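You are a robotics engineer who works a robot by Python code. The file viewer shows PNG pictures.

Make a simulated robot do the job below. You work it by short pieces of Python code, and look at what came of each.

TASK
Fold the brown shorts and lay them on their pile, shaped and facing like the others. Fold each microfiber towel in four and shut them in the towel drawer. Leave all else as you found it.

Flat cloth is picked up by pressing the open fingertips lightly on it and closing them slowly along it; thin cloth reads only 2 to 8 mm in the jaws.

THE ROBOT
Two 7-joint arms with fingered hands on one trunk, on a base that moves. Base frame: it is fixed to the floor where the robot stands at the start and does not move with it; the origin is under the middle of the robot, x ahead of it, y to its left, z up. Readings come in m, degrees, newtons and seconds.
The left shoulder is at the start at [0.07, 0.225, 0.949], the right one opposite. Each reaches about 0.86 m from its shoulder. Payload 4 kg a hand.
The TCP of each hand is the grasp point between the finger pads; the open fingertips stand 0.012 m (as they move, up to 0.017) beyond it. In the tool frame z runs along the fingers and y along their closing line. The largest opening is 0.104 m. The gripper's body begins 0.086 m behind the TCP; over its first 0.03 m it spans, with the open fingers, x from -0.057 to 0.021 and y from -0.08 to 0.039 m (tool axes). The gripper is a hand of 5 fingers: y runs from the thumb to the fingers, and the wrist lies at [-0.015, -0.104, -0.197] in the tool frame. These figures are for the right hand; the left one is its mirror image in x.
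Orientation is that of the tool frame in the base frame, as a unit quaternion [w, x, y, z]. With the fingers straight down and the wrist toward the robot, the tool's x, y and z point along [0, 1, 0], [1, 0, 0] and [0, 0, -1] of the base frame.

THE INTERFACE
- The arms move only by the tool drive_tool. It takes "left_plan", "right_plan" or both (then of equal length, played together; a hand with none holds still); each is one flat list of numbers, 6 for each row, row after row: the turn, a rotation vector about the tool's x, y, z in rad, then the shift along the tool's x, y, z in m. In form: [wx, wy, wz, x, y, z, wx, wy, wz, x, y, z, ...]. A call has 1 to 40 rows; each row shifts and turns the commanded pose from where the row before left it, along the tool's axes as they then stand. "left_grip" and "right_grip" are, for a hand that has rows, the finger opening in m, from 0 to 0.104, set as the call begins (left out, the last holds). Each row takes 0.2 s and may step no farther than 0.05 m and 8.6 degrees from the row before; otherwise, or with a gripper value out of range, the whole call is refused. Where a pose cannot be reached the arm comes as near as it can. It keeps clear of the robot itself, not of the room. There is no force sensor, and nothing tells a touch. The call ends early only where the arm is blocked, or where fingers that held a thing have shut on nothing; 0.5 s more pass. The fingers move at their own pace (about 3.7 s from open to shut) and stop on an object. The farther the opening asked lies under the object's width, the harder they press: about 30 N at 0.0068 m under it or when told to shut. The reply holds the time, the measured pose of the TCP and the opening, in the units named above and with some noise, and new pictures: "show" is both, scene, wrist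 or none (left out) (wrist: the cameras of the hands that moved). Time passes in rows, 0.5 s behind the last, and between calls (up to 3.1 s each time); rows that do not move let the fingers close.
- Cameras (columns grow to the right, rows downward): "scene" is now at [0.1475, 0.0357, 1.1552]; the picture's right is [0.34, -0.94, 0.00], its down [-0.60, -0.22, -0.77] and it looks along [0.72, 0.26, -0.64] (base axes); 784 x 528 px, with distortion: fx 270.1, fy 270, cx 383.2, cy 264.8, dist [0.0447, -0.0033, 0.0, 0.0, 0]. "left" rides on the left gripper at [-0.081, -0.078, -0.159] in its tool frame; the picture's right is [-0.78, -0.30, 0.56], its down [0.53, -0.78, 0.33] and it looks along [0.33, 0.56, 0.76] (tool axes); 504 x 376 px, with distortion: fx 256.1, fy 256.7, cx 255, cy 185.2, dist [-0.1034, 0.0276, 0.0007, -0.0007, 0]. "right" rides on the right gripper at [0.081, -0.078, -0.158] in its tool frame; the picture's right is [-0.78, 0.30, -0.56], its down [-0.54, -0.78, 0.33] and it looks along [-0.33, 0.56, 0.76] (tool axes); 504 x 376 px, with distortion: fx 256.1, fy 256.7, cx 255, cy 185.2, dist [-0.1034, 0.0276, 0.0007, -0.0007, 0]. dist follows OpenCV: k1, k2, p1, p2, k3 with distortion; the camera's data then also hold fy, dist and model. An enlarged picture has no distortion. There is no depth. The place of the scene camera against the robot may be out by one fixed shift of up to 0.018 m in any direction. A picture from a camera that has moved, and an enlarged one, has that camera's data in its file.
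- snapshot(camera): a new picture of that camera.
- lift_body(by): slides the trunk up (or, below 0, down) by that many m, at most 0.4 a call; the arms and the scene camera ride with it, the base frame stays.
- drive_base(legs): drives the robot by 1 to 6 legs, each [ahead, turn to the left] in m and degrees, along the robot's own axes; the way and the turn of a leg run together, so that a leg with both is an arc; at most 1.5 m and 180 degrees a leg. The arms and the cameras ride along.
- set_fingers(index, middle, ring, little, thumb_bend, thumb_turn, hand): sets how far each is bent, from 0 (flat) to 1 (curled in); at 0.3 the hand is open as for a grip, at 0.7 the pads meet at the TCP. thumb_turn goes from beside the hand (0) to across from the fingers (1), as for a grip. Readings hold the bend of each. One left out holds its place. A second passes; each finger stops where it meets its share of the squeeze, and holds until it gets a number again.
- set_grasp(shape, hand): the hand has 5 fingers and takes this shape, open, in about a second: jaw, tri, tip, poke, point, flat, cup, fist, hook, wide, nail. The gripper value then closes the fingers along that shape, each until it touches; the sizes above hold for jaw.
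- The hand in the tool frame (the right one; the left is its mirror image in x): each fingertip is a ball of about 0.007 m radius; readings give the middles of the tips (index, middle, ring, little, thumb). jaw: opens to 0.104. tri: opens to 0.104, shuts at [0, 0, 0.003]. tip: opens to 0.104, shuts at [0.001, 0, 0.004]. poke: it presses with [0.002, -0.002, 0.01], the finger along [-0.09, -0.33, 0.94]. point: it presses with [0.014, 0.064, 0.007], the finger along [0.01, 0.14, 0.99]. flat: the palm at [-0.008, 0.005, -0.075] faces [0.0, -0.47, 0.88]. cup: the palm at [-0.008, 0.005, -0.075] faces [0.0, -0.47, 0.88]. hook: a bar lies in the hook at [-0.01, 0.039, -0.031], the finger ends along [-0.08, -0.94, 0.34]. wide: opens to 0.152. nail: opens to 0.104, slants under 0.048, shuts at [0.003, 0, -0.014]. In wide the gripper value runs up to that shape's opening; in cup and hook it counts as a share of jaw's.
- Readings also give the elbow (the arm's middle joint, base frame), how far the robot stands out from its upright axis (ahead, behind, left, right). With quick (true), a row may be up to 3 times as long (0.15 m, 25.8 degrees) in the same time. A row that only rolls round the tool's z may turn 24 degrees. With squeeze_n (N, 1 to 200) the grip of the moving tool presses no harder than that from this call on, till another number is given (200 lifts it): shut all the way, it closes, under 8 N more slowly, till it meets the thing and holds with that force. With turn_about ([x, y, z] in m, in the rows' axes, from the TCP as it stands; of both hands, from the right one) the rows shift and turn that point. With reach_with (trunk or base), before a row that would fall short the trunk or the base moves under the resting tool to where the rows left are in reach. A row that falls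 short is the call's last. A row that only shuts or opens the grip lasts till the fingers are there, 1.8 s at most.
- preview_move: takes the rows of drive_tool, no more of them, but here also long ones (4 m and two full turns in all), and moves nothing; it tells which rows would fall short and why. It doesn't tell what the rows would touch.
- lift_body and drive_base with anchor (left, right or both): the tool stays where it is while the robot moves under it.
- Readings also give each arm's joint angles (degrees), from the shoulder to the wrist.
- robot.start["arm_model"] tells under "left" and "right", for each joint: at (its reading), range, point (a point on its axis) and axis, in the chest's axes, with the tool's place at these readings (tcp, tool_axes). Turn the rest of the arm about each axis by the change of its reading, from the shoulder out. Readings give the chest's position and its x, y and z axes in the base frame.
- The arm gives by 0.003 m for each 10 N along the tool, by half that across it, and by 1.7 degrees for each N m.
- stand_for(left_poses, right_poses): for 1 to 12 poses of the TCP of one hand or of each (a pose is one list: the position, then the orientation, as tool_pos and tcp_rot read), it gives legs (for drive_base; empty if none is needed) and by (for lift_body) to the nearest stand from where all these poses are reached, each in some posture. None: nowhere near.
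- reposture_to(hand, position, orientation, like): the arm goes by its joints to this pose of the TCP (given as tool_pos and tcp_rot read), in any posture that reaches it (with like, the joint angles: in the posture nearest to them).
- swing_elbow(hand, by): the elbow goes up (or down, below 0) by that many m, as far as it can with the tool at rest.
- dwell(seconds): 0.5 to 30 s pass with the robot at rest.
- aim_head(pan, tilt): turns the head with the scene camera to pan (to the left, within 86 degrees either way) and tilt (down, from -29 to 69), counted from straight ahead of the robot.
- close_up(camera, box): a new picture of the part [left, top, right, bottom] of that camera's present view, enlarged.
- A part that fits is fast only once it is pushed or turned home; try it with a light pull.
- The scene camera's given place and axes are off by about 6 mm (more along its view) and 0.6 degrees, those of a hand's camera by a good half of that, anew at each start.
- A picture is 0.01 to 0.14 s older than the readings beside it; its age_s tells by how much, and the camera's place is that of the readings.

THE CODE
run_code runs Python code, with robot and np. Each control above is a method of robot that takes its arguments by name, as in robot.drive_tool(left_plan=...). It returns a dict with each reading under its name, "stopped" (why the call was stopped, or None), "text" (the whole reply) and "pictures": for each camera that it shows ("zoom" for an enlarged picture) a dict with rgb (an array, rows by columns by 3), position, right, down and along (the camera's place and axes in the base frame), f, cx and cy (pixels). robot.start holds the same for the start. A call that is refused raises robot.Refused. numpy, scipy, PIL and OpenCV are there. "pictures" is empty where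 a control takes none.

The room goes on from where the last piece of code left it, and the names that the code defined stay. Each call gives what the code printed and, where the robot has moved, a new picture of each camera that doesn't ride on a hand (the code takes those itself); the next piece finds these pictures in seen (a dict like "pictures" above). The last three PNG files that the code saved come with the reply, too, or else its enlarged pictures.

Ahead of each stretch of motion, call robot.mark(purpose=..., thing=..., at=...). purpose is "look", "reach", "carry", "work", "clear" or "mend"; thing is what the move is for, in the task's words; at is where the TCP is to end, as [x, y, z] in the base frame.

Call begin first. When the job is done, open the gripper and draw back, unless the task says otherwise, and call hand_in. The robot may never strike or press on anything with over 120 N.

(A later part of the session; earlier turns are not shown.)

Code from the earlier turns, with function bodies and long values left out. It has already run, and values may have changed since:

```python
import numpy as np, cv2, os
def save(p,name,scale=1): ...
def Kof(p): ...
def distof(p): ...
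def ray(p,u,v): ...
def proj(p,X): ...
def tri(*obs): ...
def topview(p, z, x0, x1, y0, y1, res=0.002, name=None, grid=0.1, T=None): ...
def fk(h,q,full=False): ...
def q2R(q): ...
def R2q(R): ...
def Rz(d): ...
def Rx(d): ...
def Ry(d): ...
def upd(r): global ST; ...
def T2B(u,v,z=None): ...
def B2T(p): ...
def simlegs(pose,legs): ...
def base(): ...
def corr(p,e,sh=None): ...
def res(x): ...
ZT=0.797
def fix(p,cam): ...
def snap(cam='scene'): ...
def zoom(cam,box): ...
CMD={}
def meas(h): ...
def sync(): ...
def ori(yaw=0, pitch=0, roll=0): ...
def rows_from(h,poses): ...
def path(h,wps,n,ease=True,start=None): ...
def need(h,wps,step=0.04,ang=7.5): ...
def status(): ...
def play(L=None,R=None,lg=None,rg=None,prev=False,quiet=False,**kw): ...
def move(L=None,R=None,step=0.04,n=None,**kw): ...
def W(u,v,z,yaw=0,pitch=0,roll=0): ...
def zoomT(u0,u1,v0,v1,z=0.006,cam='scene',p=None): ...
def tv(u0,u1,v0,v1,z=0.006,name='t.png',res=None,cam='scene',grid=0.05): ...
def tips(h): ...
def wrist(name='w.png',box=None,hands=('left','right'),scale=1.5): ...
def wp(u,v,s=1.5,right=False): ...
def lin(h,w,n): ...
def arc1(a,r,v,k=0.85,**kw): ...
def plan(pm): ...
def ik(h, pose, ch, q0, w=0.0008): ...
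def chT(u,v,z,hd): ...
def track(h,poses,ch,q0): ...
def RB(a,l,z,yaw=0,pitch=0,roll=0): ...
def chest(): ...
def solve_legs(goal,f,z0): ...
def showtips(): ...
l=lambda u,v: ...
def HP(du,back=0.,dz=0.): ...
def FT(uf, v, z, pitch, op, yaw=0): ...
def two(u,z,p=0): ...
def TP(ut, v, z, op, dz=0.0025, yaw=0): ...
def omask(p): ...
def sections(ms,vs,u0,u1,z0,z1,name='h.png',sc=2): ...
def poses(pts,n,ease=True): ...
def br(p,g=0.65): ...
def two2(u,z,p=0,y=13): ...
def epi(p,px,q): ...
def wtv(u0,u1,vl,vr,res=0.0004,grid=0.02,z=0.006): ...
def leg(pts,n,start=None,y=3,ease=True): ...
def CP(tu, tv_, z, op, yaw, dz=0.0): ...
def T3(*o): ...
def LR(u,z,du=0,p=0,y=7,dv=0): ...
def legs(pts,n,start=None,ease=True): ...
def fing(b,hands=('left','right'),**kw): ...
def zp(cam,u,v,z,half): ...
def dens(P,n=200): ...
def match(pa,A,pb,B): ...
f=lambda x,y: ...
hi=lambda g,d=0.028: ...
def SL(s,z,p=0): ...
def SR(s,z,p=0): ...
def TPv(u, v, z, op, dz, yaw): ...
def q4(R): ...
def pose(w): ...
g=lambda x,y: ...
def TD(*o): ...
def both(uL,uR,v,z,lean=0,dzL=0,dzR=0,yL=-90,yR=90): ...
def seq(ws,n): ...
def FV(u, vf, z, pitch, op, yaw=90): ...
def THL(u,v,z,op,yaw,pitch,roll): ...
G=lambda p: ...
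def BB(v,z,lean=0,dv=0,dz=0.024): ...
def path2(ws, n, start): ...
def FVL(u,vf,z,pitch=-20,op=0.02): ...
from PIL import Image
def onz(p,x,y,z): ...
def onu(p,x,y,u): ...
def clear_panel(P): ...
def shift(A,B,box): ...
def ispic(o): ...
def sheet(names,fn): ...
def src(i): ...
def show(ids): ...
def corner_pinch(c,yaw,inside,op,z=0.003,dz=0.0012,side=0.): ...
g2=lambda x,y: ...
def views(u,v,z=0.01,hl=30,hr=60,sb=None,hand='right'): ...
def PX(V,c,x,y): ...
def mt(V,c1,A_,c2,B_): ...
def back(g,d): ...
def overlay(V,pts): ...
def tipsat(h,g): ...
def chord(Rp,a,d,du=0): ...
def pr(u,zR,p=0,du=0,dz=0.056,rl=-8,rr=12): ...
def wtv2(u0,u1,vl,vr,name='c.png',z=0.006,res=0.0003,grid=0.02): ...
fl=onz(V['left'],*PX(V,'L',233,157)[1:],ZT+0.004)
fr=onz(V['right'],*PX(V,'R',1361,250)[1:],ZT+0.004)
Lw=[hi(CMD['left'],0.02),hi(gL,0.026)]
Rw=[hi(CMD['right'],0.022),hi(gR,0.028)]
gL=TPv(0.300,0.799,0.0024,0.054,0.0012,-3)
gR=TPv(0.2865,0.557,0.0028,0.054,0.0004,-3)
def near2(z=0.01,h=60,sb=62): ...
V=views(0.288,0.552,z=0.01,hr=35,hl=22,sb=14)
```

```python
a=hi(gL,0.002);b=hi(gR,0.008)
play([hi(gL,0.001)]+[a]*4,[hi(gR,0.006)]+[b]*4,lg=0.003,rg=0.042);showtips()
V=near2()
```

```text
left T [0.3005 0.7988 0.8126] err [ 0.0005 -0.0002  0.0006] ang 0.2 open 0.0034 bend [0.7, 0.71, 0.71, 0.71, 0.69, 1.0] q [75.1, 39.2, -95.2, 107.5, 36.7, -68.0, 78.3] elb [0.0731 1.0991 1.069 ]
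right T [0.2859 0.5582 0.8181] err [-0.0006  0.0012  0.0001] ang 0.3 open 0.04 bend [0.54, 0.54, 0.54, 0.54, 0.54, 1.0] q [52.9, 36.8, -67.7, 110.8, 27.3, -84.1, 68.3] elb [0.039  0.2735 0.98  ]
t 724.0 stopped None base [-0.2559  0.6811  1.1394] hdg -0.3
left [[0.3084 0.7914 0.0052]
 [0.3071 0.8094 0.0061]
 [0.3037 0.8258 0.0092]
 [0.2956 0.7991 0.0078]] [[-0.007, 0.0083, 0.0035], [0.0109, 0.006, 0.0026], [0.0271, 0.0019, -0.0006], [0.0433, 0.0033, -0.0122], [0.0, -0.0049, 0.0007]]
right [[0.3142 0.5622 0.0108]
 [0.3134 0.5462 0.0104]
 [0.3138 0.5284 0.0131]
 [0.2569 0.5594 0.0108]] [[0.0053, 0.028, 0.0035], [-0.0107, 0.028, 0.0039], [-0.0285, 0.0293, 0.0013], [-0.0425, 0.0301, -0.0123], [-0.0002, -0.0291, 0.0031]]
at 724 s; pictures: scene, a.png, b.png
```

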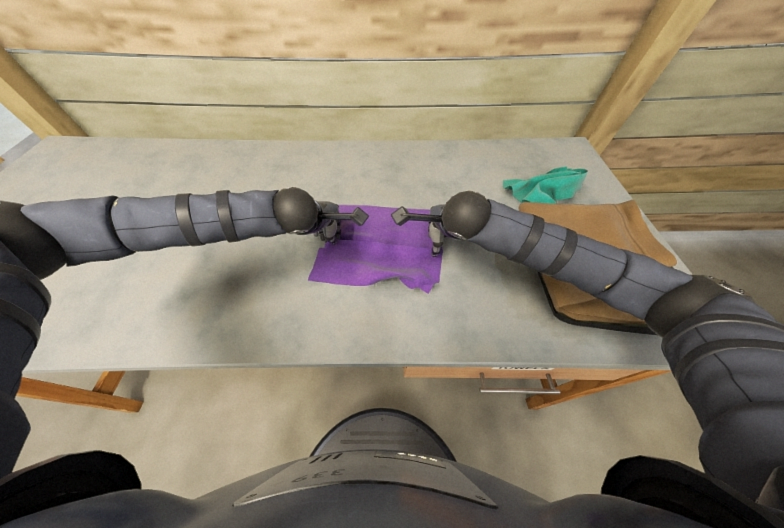

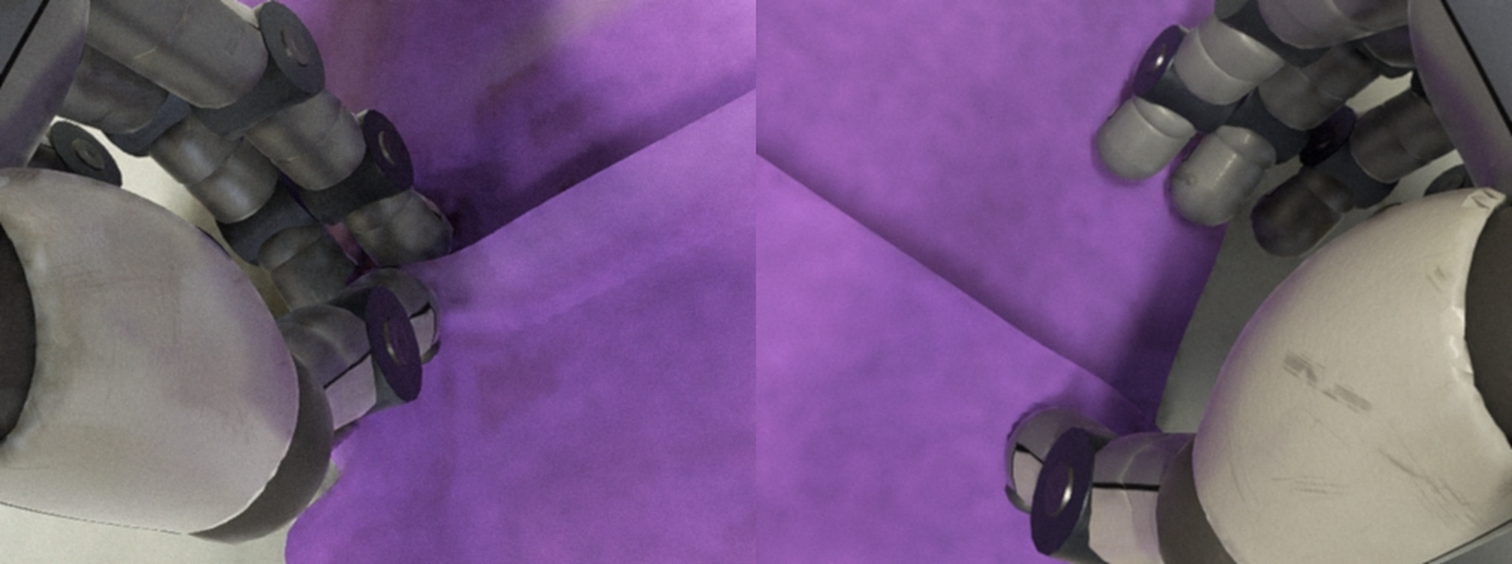

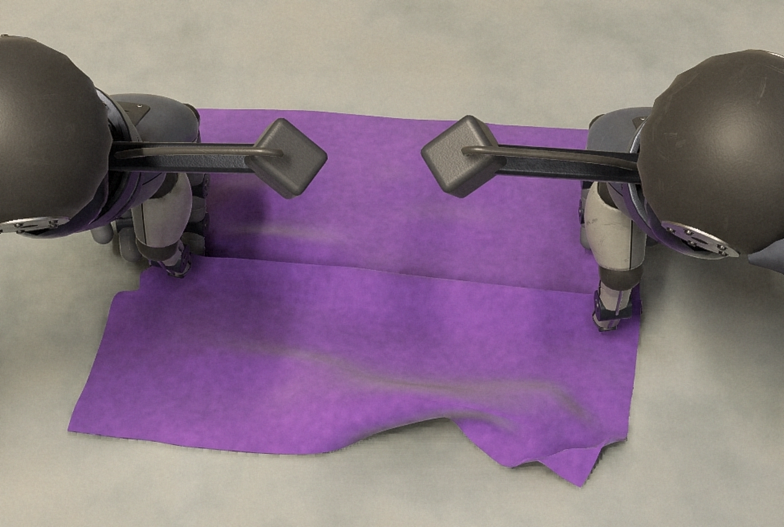

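```python
Z=tv(0.10,0.48,0.49,0.87,z=0.004,grid=0.02)
V=views(0.30,0.803,z=0.01,hr=30,hl=35,sb=14)
print(B2T(V['right']['position']),B2T(V['left']['position']))
p=snap('right');print(proj(p,T2B(0.30,0.8,ZT+0.01)))
```

```text
[0.2115 0.6436 0.9772] [0.2154 0.7229 0.9699]
[[-143.7516    2.4602]]
at 724 s; pictures: t.png, a.png, b.png
```

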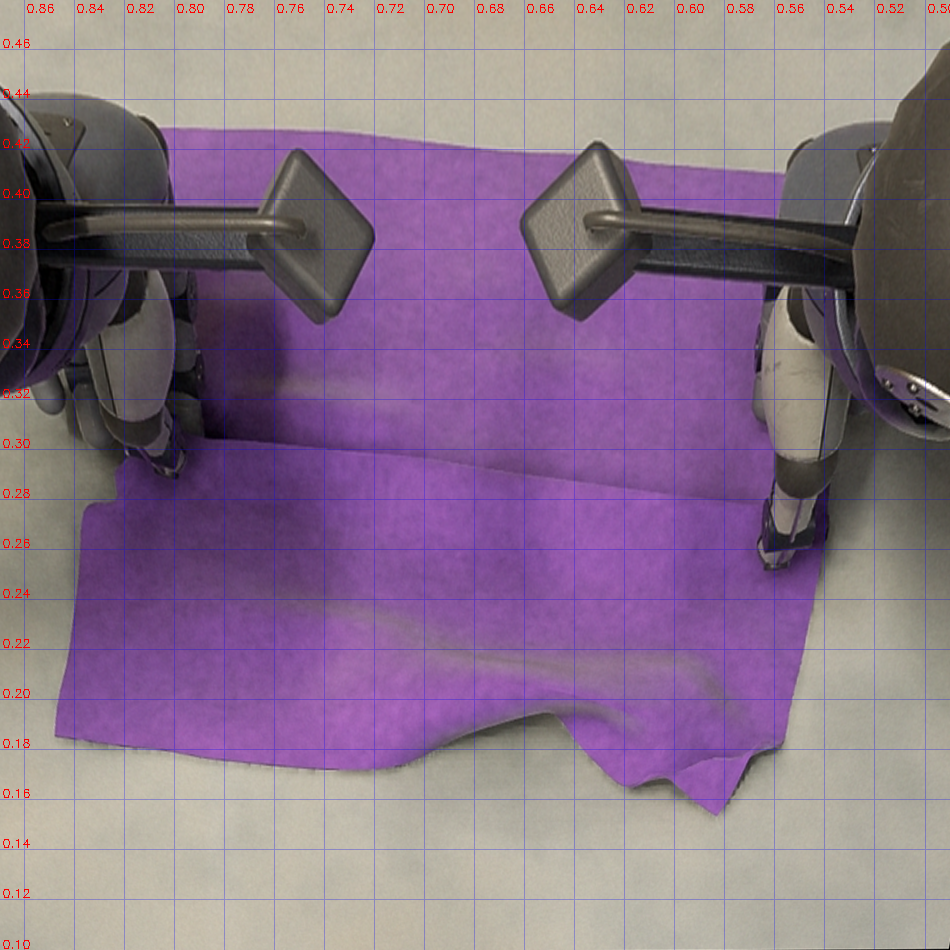

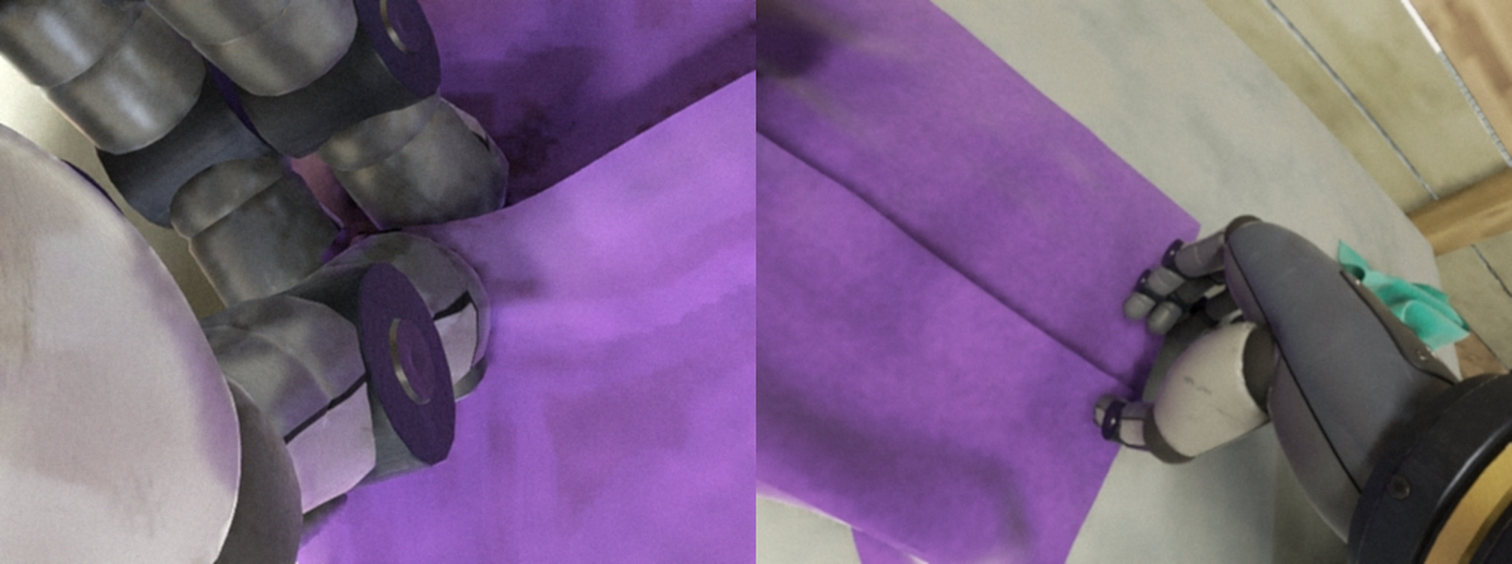

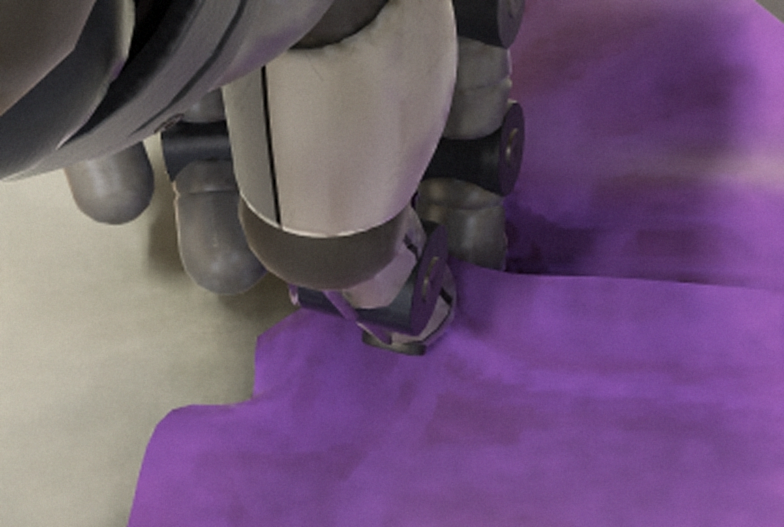

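```python
robot.mark(purpose='mend',thing='purple microfiber towel',at=[float(x) for x in T2B(0.275,0.561,ZT+0.014)])
gL=TPv(0.3125,0.799,0.0040,0.056,0.0,-4);gR=TPv(0.2885,0.562,0.0042,0.056,-0.0006,-5)
a=hi(CMD['left'],0.010)
Lp=[a]+path('left',[hi(gL,0.012)],8,False,a);Rp=path('right',[hi(gR,0.010)],9,False)
play(Lp,Rp,lg=0.056,rg=0.056,quiet=True);showtips()
V=near2(h=75)
wtv2(0.22,0.44,(0.72,0.88),(0.50,0.66),res=0.0003,z=0.006)
```

```text
left [[0.3484 0.7909 0.0159]
 [0.3493 0.807  0.0148]
 [0.3512 0.8238 0.0188]
 [0.2773 0.8017 0.0166]] [[-0.0057, 0.0355, 0.0038], [0.0105, 0.0353, 0.0048], [0.0273, 0.0361, 0.0008], [0.0413, 0.0383, -0.0126], [0.0003, -0.0361, 0.0027]]
right [[0.3218 0.5669 0.0131]
 [0.3205 0.5484 0.0131]
 [0.3204 0.5324 0.0164]
 [0.2517 0.5657 0.0145]] [[0.0066, 0.0342, 0.0039], [-0.0119, 0.0344, 0.004], [-0.0279, 0.0357, 0.0007], [-0.0428, 0.0385, -0.011], [-0.0005, -0.0356, 0.0031]]
at 726 s; pictures: scene, a.png, b.png, c.png
```

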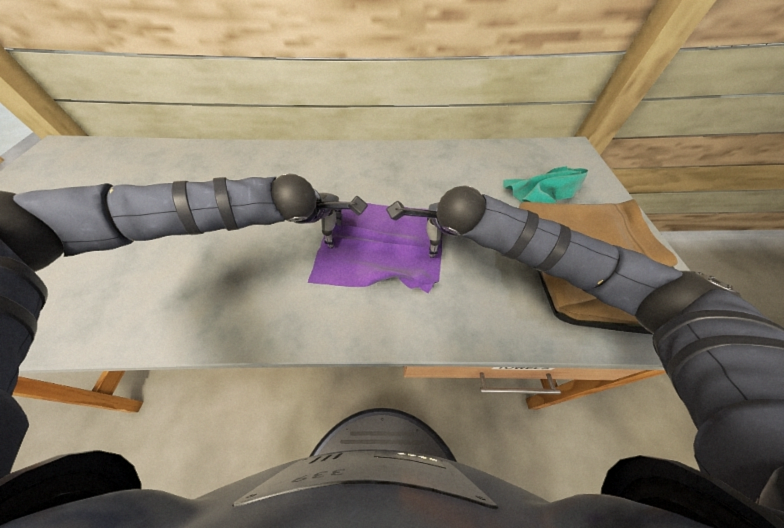

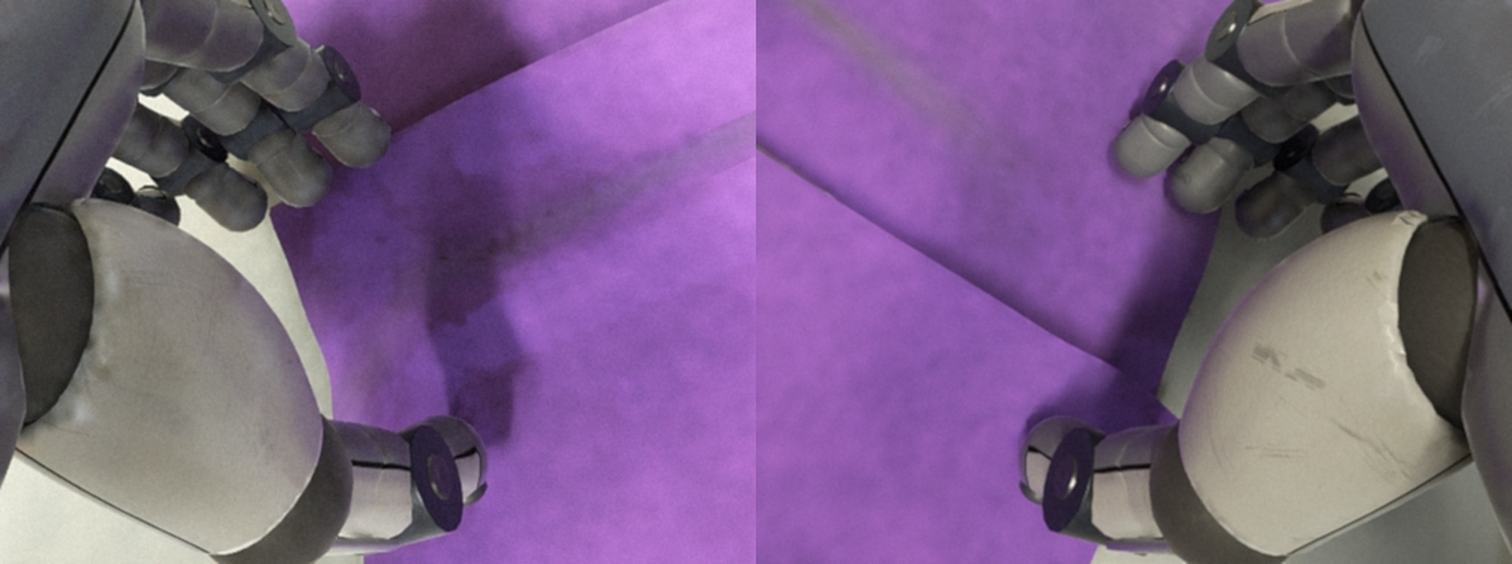

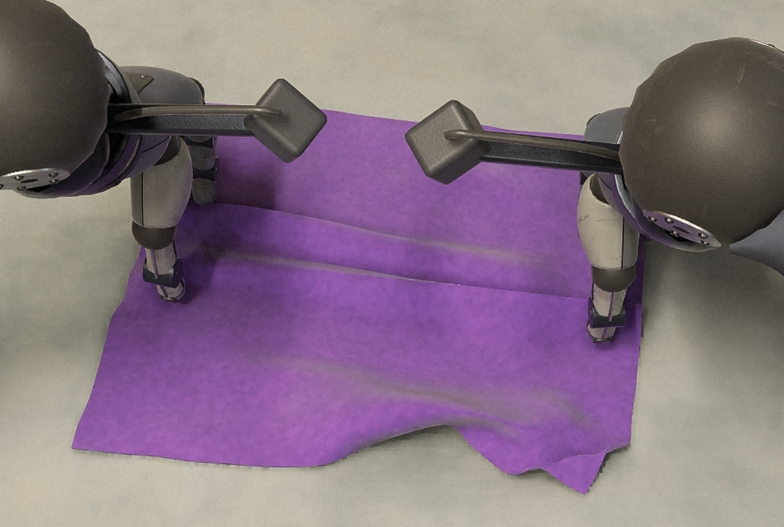

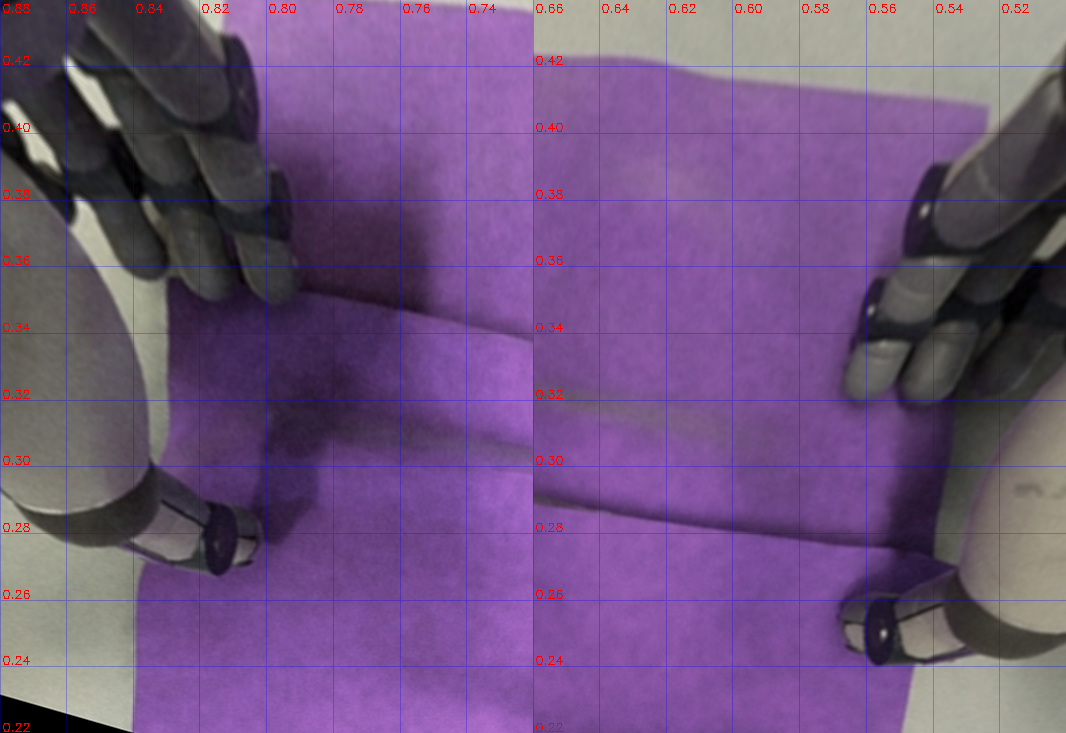

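```python
gL=TPv(0.3175,0.802,0.0036,0.080,0.0004,-4);gR=TPv(0.281,0.563,0.0038,0.067,-0.0004,-5)
Lp=path('left',[hi(gL,0.020)],5,False);Rp=path('right',[hi(gR,0.014)],5,False)
Lp+=path('left',[gL],3,True,Lp[-1]);Rp+=path('right',[gR],3,True,Rp[-1])
play(Lp,Rp,lg=0.080,rg=0.067);showtips()
hL=TPv(0.297,0.8035,0.0036,0.03,0.0002,-4);hR=TPv(0.270,0.564,0.0038,0.03,-0.0002,-5)
play(lin('left',hL,9),lin('right',hR,7)+[hR]*2,lg=0.028,rg=0.028);showtips()
V=near2(h=75)
```

```text
left T [0.3185 0.8023 0.8126] err [0.001  0.0003 0.0018] ang 0.4 open 0.0812 bend [0.39, 0.39, 0.39, 0.41, 0.38, 0.99] q [76.2, 38.5, -95.4, 103.4, 39.4, -64.9, 74.6] elb [0.0766 1.0956 1.072 ]
right T [0.281  0.5639 0.8129] err [-0.      0.0009  0.0023] ang 0.2 open 0.0673 bend [0.44, 0.45, 0.44, 0.45, 0.45, 0.99] q [52.3, 35.2, -67.7, 110.6, 26.3, -86.5, 70.4] elb [0.0401 0.2815 0.973 ]
t 728.1 stopped None base [-0.2564  0.6812  1.1384] hdg -0.3
left [[0.3654 0.7934 0.0056]
 [0.3657 0.8103 0.0047]
 [0.3689 0.8257 0.0076]
 [0.2702 0.8059 0.0059]] [[-0.0057, 0.0473, 0.0035], [0.0112, 0.0465, 0.0043], [0.0268, 0.0486, 0.0014], [0.0422, 0.0463, -0.0136], [0.0003, -0.0485, 0.0022]]
right [[0.3219 0.5665 0.0043]
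 [0.3193 0.549  0.0047]
 [0.3201 0.5321 0.0069]
 [0.2399 0.567  0.0064]] [[0.0061, 0.0406, 0.0045], [-0.0116, 0.0395, 0.0041], [-0.0284, 0.0417, 0.0019], [-0.0423, 0.0428, -0.0127], [-0.0004, -0.0412, 0.0026]]
left T [0.298  0.8034 0.812 ] err [ 0.001  -0.0001  0.0013] ang 0.2 open 0.0096 bend [0.71, 0.69, 0.71, 0.71, 0.65, 1.0] q [75.3, 40.2, -95.4, 107.9, 37.6, -66.9, 76.8] elb [0.0697 1.1037 1.07  ]
right T [0.2689 0.5654 0.8123] err [-0.0011  0.0014  0.0016] ang 0.1 open 0.0161 bend [0.67, 0.65, 0.69, 0.69, 0.64, 1.0] q [52.2, 35.9, -68.9, 112.9, 26.1, -87.4, 72.2] elb [0.0386 0.2776 0.974 ]
t 730.4 stopped None base [-0.2562  0.6812  1.139 ] hdg -0.3
left [[0.3035 0.7965 0.0047]
 [0.3082 0.8142 0.0049]
 [0.3044 0.8308 0.0076]
 [0.2857 0.8049 0.0056]] [[-0.0065, 0.0059, 0.0034], [0.0115, 0.0094, 0.0031], [0.0278, 0.0045, 0.0004], [0.0418, 0.007, -0.012], [0.0006, -0.0124, 0.0023]]
right [[0.2818 0.5699 0.0054]
 [0.2827 0.5539 0.0051]
 [0.2758 0.5365 0.008 ]
 [0.2556 0.5665 0.0064]] [[0.0055, 0.0125, 0.0028], [-0.0103, 0.0148, 0.0031], [-0.0282, 0.0094, 0.0002], [-0.0423, 0.0107, -0.0117], [-0.0001, -0.0133, 0.002]]
at 731 s; pictures: scene, a.png, b.png
```

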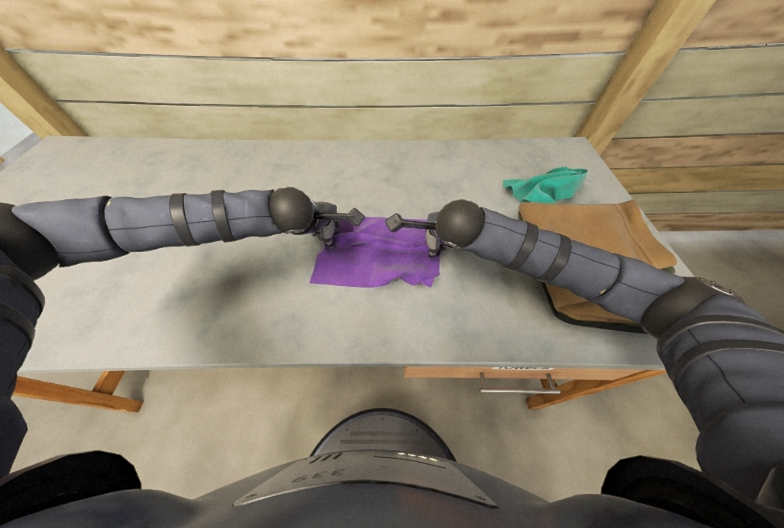

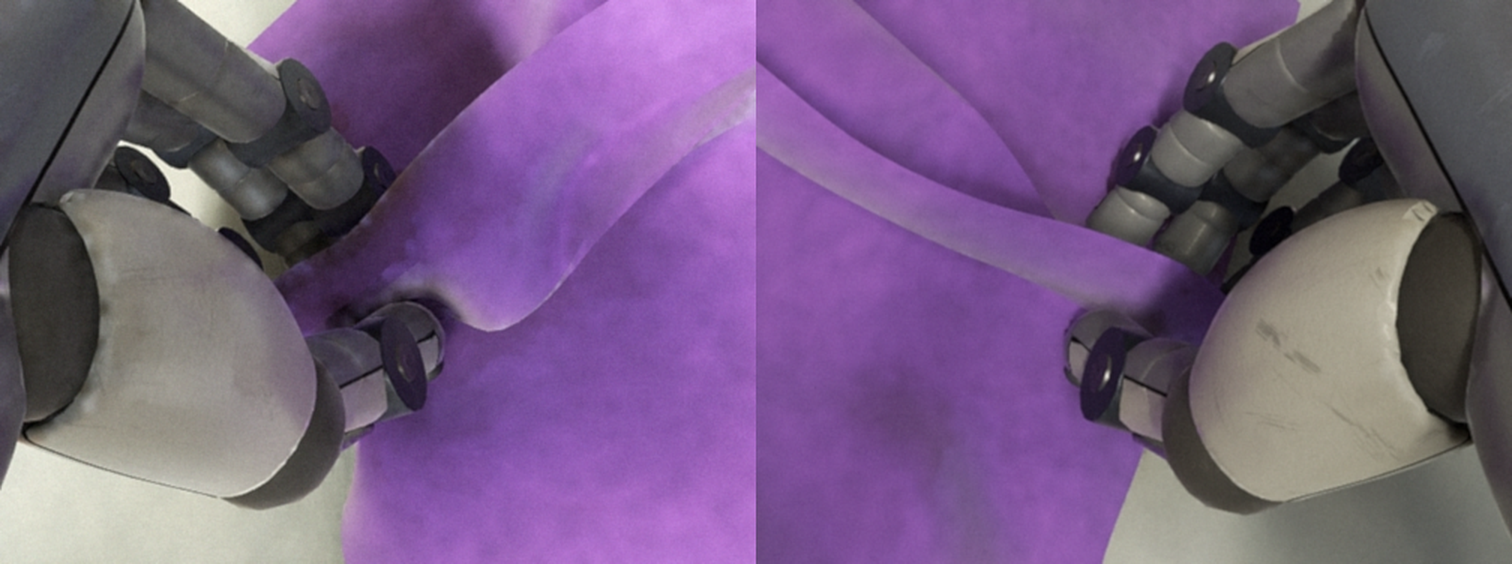

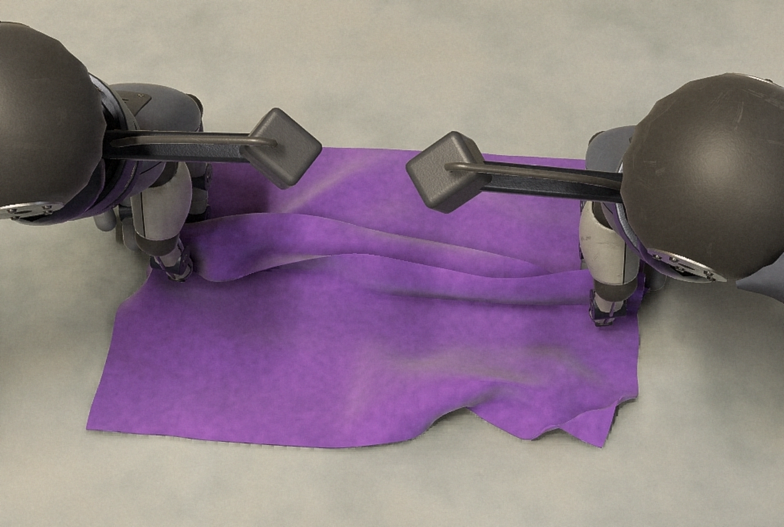

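```python
Z=tv(0.10,0.48,0.49,0.87,z=0.004,grid=0.02)
wtv2(0.16,0.42,(0.72,0.88),(0.50,0.66),res=0.0003,z=0.005)
```

```text
at 731 s; pictures: t.png, c.png
```

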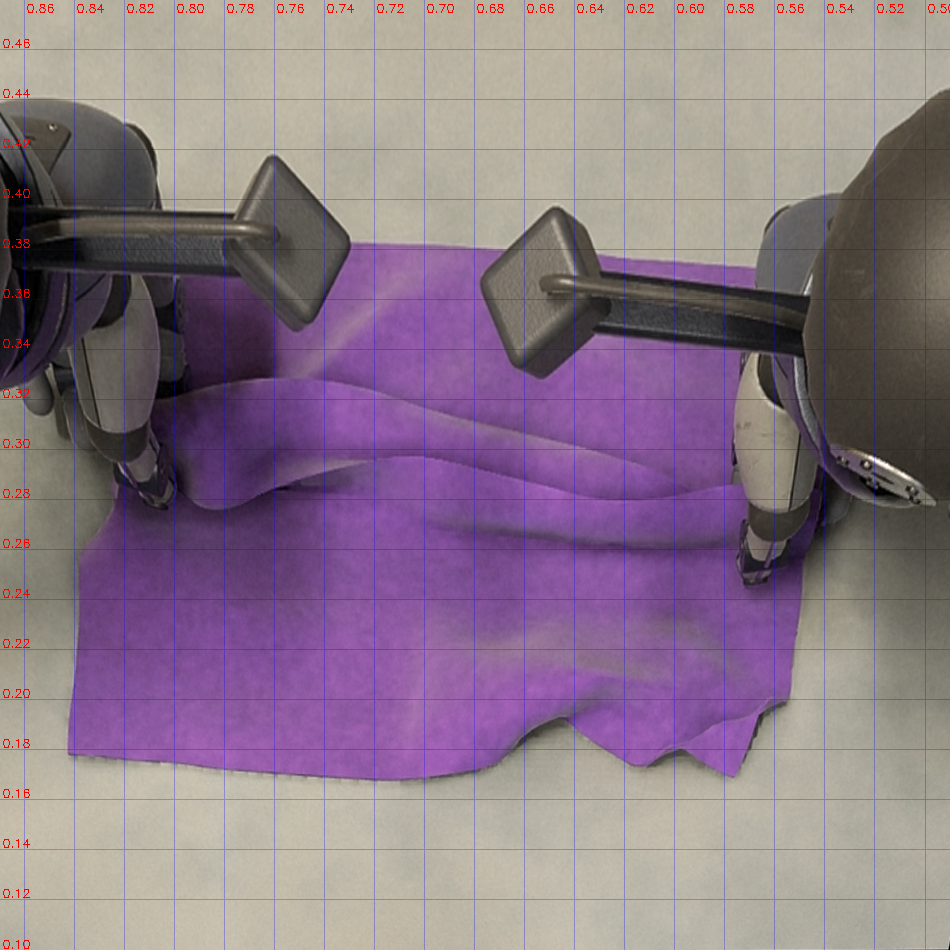

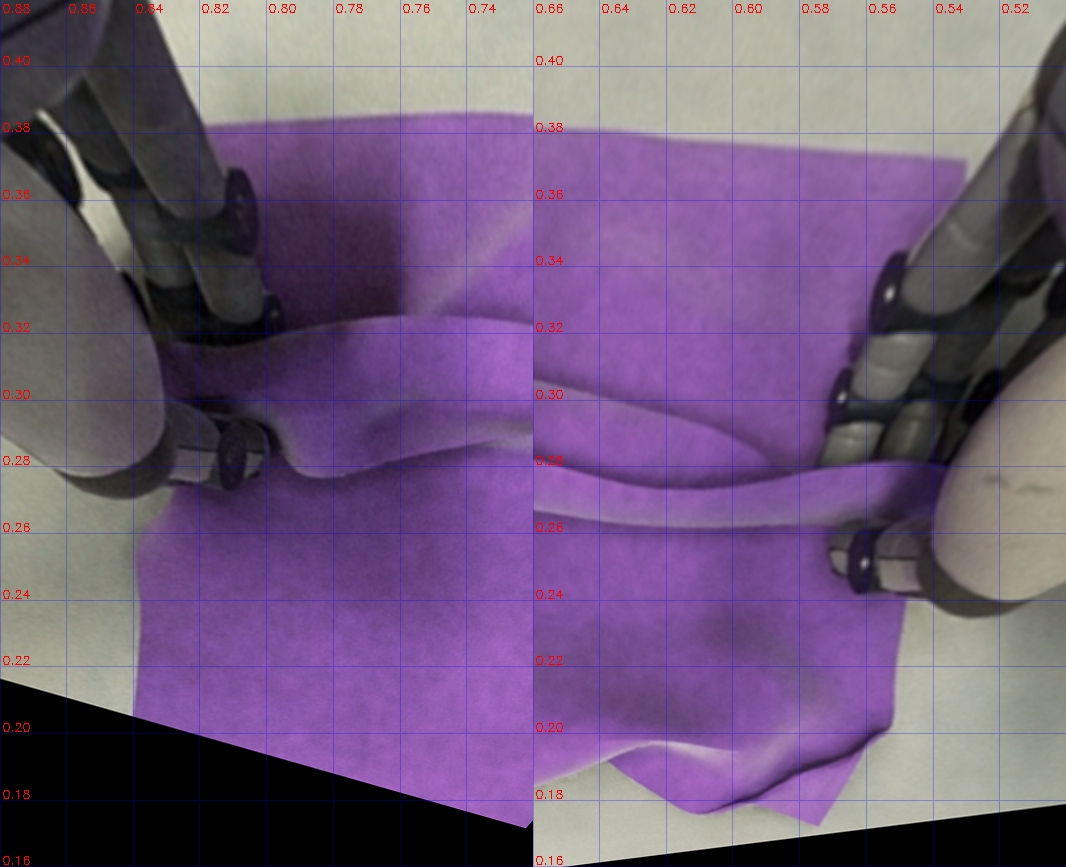

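```python
a1=FT(0.306,0.8035,0.0042,-9,0.040,-4);a2=TP(0.2515,0.807,0.0028,0.040,0.0035,-4)
hR2=hi(hR,0.001)
Lp=lin('left',a1,6)+path('left',[a2],2,False,a1)
play(Lp,[hR2]*8,lg=0.040,rg=0.003,quiet=True);showtips()
a3=TPv(0.291,0.804,0.0036,0.01,0.0008,-4)
play(lin('left',a3,7)+[a3],None,lg=0.003);showtips()
V=near2(h=75)
Z=tv(0.10,0.48,0.49,0.87,z=0.004,grid=0.02)
```

```text
left [[0.3065 0.7977 0.008 ]
 [0.3076 0.8136 0.0078]
 [0.3085 0.8291 0.0119]
 [0.2528 0.8086 0.0051]] [[-0.0052, 0.0273, 0.004], [0.0107, 0.0273, 0.0042], [0.0262, 0.0274, 0.0001], [0.0419, 0.0289, -0.0124], [0.002, -0.0271, 0.0033]]
right [[0.2766 0.571  0.0054]
 [0.2767 0.5538 0.0049]
 [0.2686 0.5371 0.0084]
 [0.2598 0.5669 0.0066]] [[0.0062, 0.0072, 0.0035], [-0.0109, 0.0087, 0.004], [-0.0282, 0.0021, 0.0005], [-0.0425, 0.0037, -0.0124], [0.0007, -0.0092, 0.0023]]
left T [0.2921 0.8037 0.8132] err [ 0.0011 -0.0003  0.0022] ang 0.6 open 0.0074 bend [0.7, 0.69, 0.71, 0.71, 0.66, 1.0] q [75.1, 41.1, -96.1, 110.4, 34.3, -67.3, 79.3] elb [0.0663 1.1083 1.069 ]
right T [0.2691 0.5653 0.8133] err [-0.0009  0.0013  0.0016] ang 0.2 open 0.0003 bend [0.69, 0.69, 0.71, 0.71, 0.69, 1.0] q [52.3, 35.9, -68.8, 112.9, 26.1, -87.5, 72.1] elb [0.0386 0.2776 0.974 ]
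t 734.9 stopped None base [-0.2565  0.6812  1.1386] hdg -0.3
left [[0.2991 0.7979 0.0062]
 [0.3008 0.8137 0.0057]
 [0.2987 0.8302 0.0092]
 [0.2828 0.8059 0.0067]] [[-0.0052, 0.0073, 0.0033], [0.0106, 0.0078, 0.0038], [0.0269, 0.0047, 0.0001], [0.0429, 0.0066, -0.0118], [0.0016, -0.0095, 0.0021]]
right [[0.2751 0.5704 0.0039]
 [0.2759 0.5533 0.0055]
 [0.2667 0.5367 0.0088]
 [0.259  0.5659 0.0068]] [[0.0056, 0.0055, 0.0054], [-0.0114, 0.0078, 0.0038], [-0.0287, 0.0, 0.0005], [-0.0429, 0.0036, -0.0117], [-0.0003, -0.0101, 0.0025]]
at 735 s; pictures: scene, a.png, b.png, t.png
```

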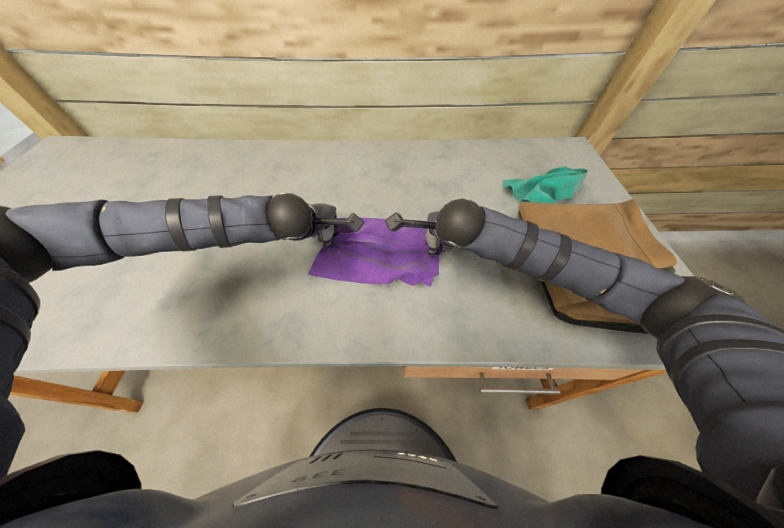

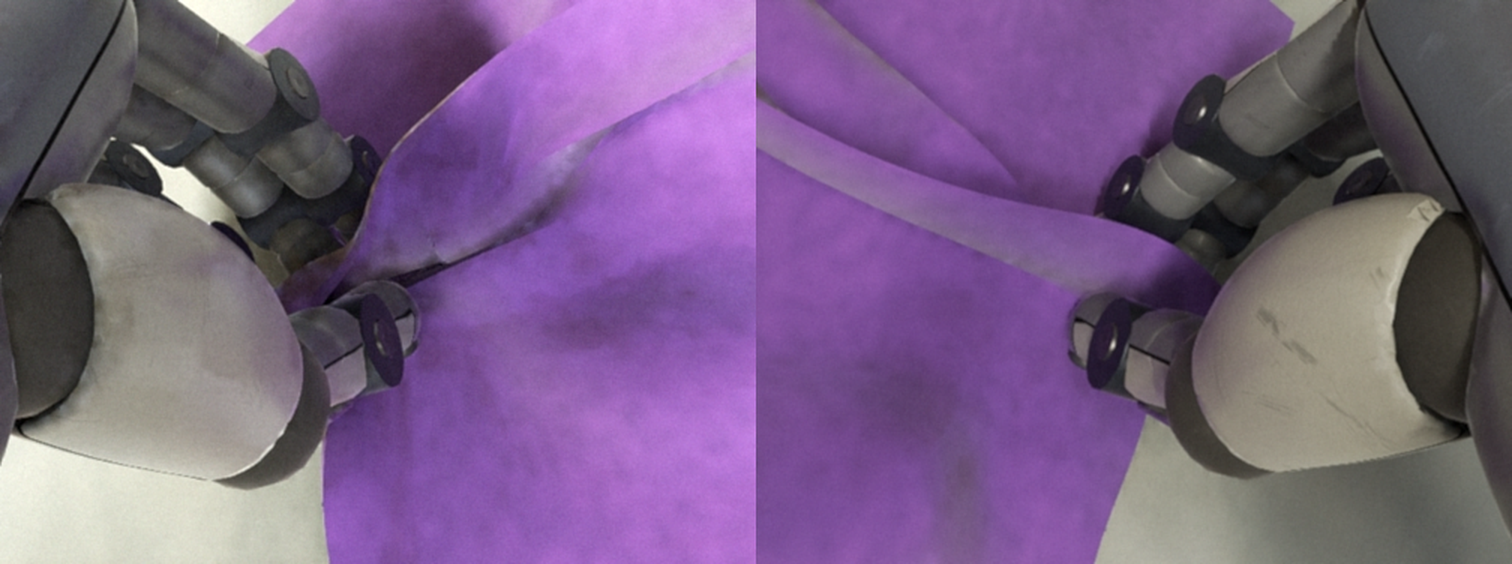

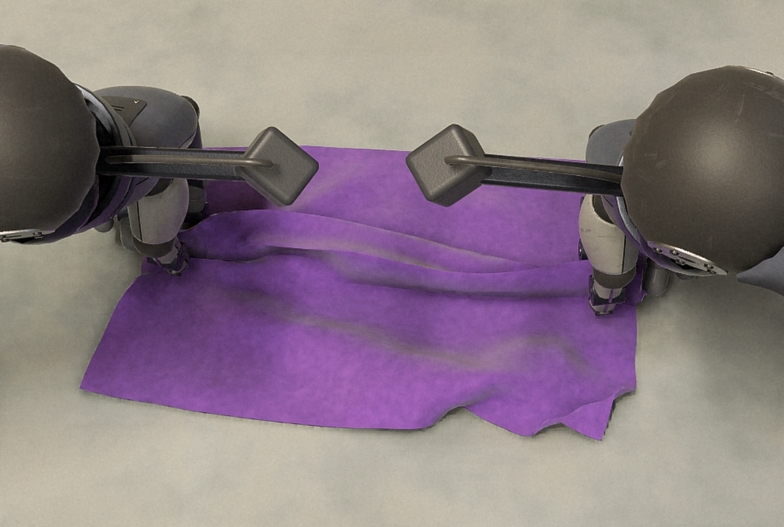

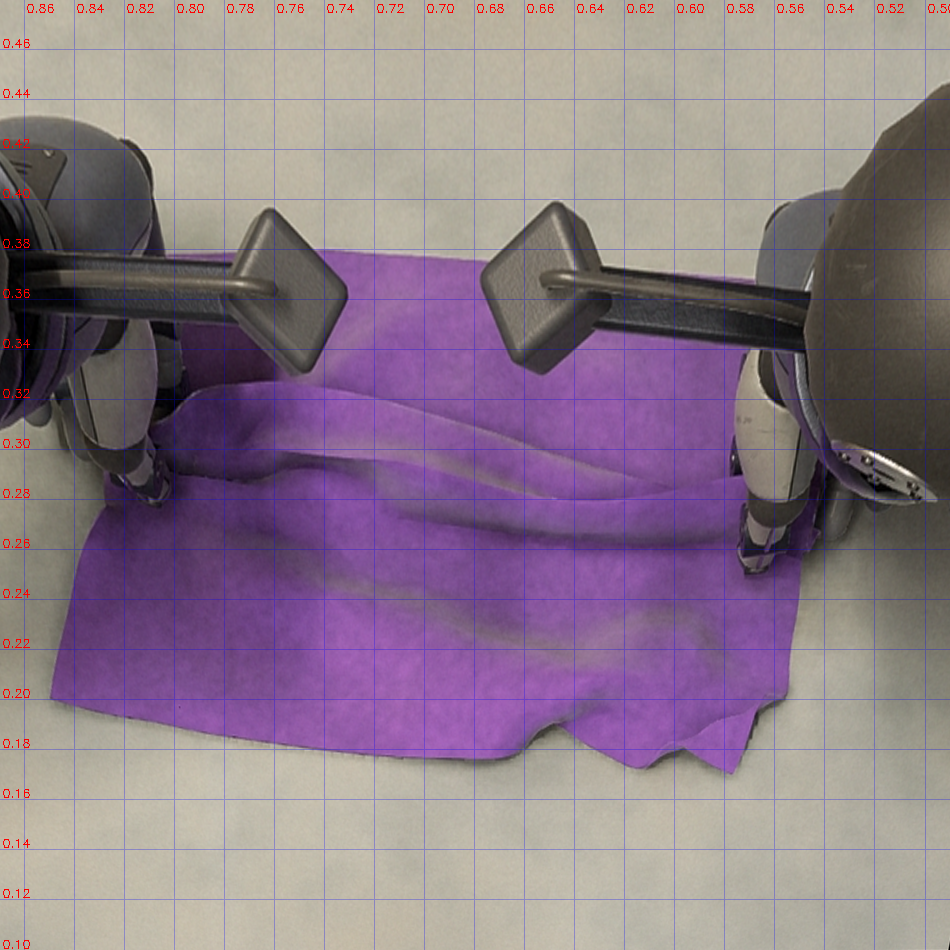

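```python
Lw=[W(0.291,0.804,0.05,-4),W(0.285,0.83,0.15,-3)];Rw=[W(0.271,0.564,0.05,-4),W(0.28,0.589,0.15,1)]
robot.mark(purpose='work',thing='purple microfiber towel',at=[float(x) for x in Rw[-1][0]])
play(path('left',Lw,12),path('right',Rw,12));showtips()
V=near2(z=0.09,h=120,sb=62)
```

```text
left T [0.2859 0.8304 0.9475] err [0.0009 0.0004 0.0005] ang 0.2 open 0.0 bend [0.7, 0.7, 0.72, 0.72, 0.7, 1.0] q [90.2, 46.9, -89.4, 116.4, 55.7, -76.6, 70.5] elb [0.0536 1.1332 1.141 ]
right T [0.2788 0.5905 0.9466] err [-0.0012  0.0015 -0.0004] ang 0.2 open 0.0 bend [0.69, 0.69, 0.72, 0.71, 0.69, 1.0] q [66.1, 31.5, -61.1, 114.9, 41.1, -98.8, 64.5] elb [0.084  0.2984 1.031 ]
t 738.0 stopped None base [-0.2557  0.6812  1.1395] hdg -0.3
left [[0.2915 0.8237 0.14  ]
 [0.2918 0.8417 0.1395]
 [0.2871 0.8581 0.1428]
 [0.275  0.8312 0.1399]] [[-0.0064, 0.0059, 0.0035], [0.0116, 0.0053, 0.004], [0.0277, -0.0002, 0.0007], [0.0425, 0.0015, -0.0122], [0.0002, -0.011, 0.0036]]
right [[0.2859 0.597  0.138 ]
 [0.2869 0.5792 0.1388]
 [0.2796 0.5622 0.1424]
 [0.2688 0.5904 0.1399]] [[0.0064, 0.0072, 0.0046], [-0.0114, 0.0078, 0.0038], [-0.0283, 0.0002, 0.0002], [-0.0429, 0.0036, -0.0117], [0.0001, -0.01, 0.0027]]
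at 739 s; pictures: scene, a.png, b.png
```

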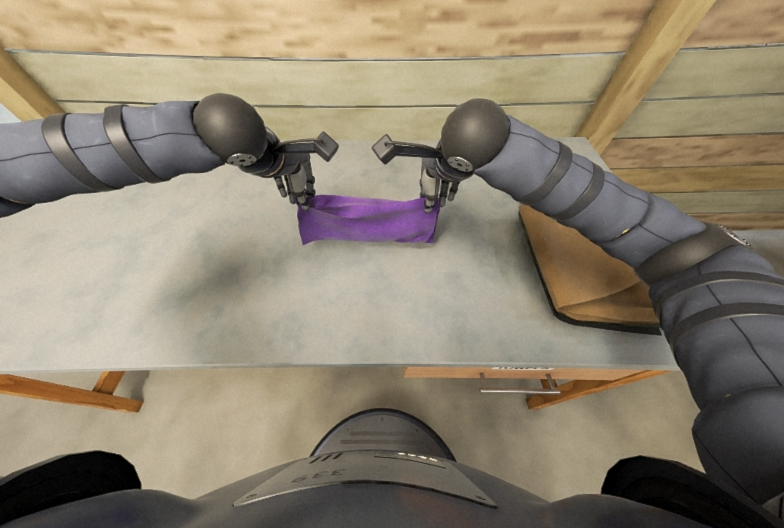

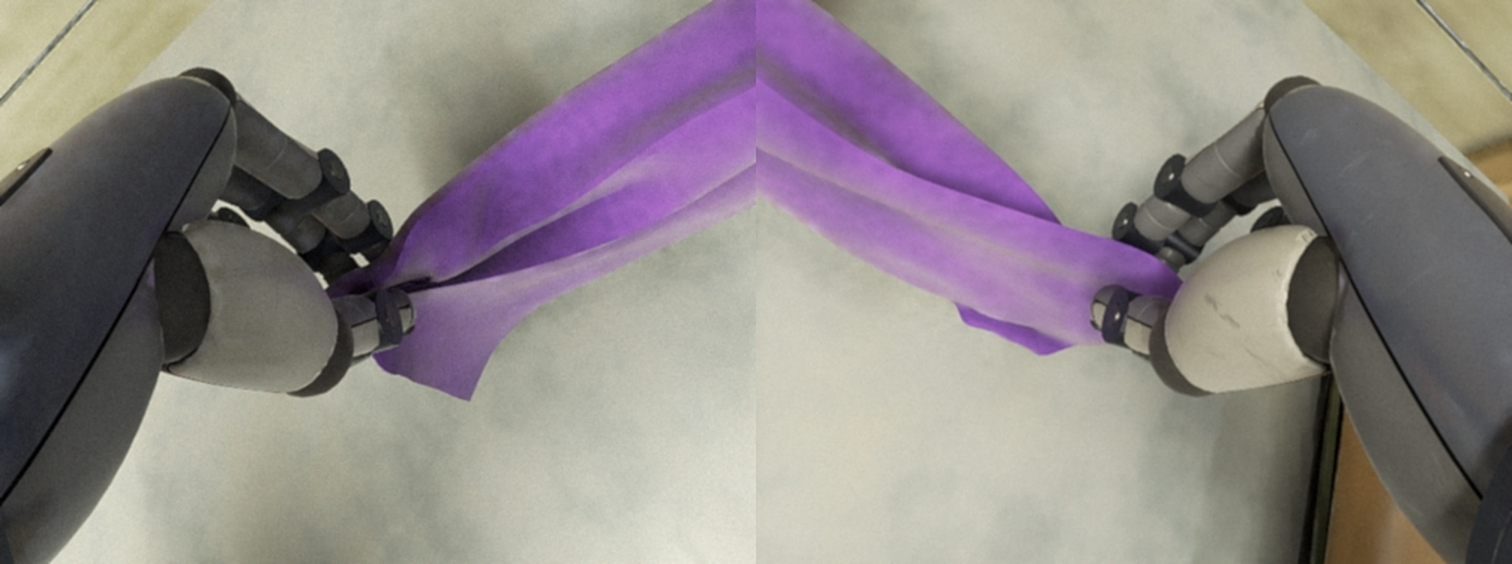

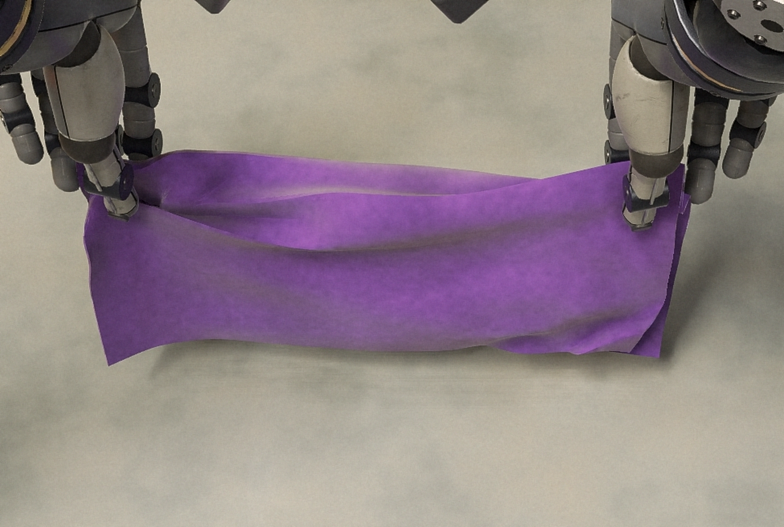

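```python
V=views(0.275,0.59,z=0.06,hr=60,hl=60,sb=24)
S2=zoom('scene',[285,190,375,250]);Image.fromarray(S2['rgb']).save('c.png')
```

```text
at 739 s; pictures: a.png, b.png, c.png
```

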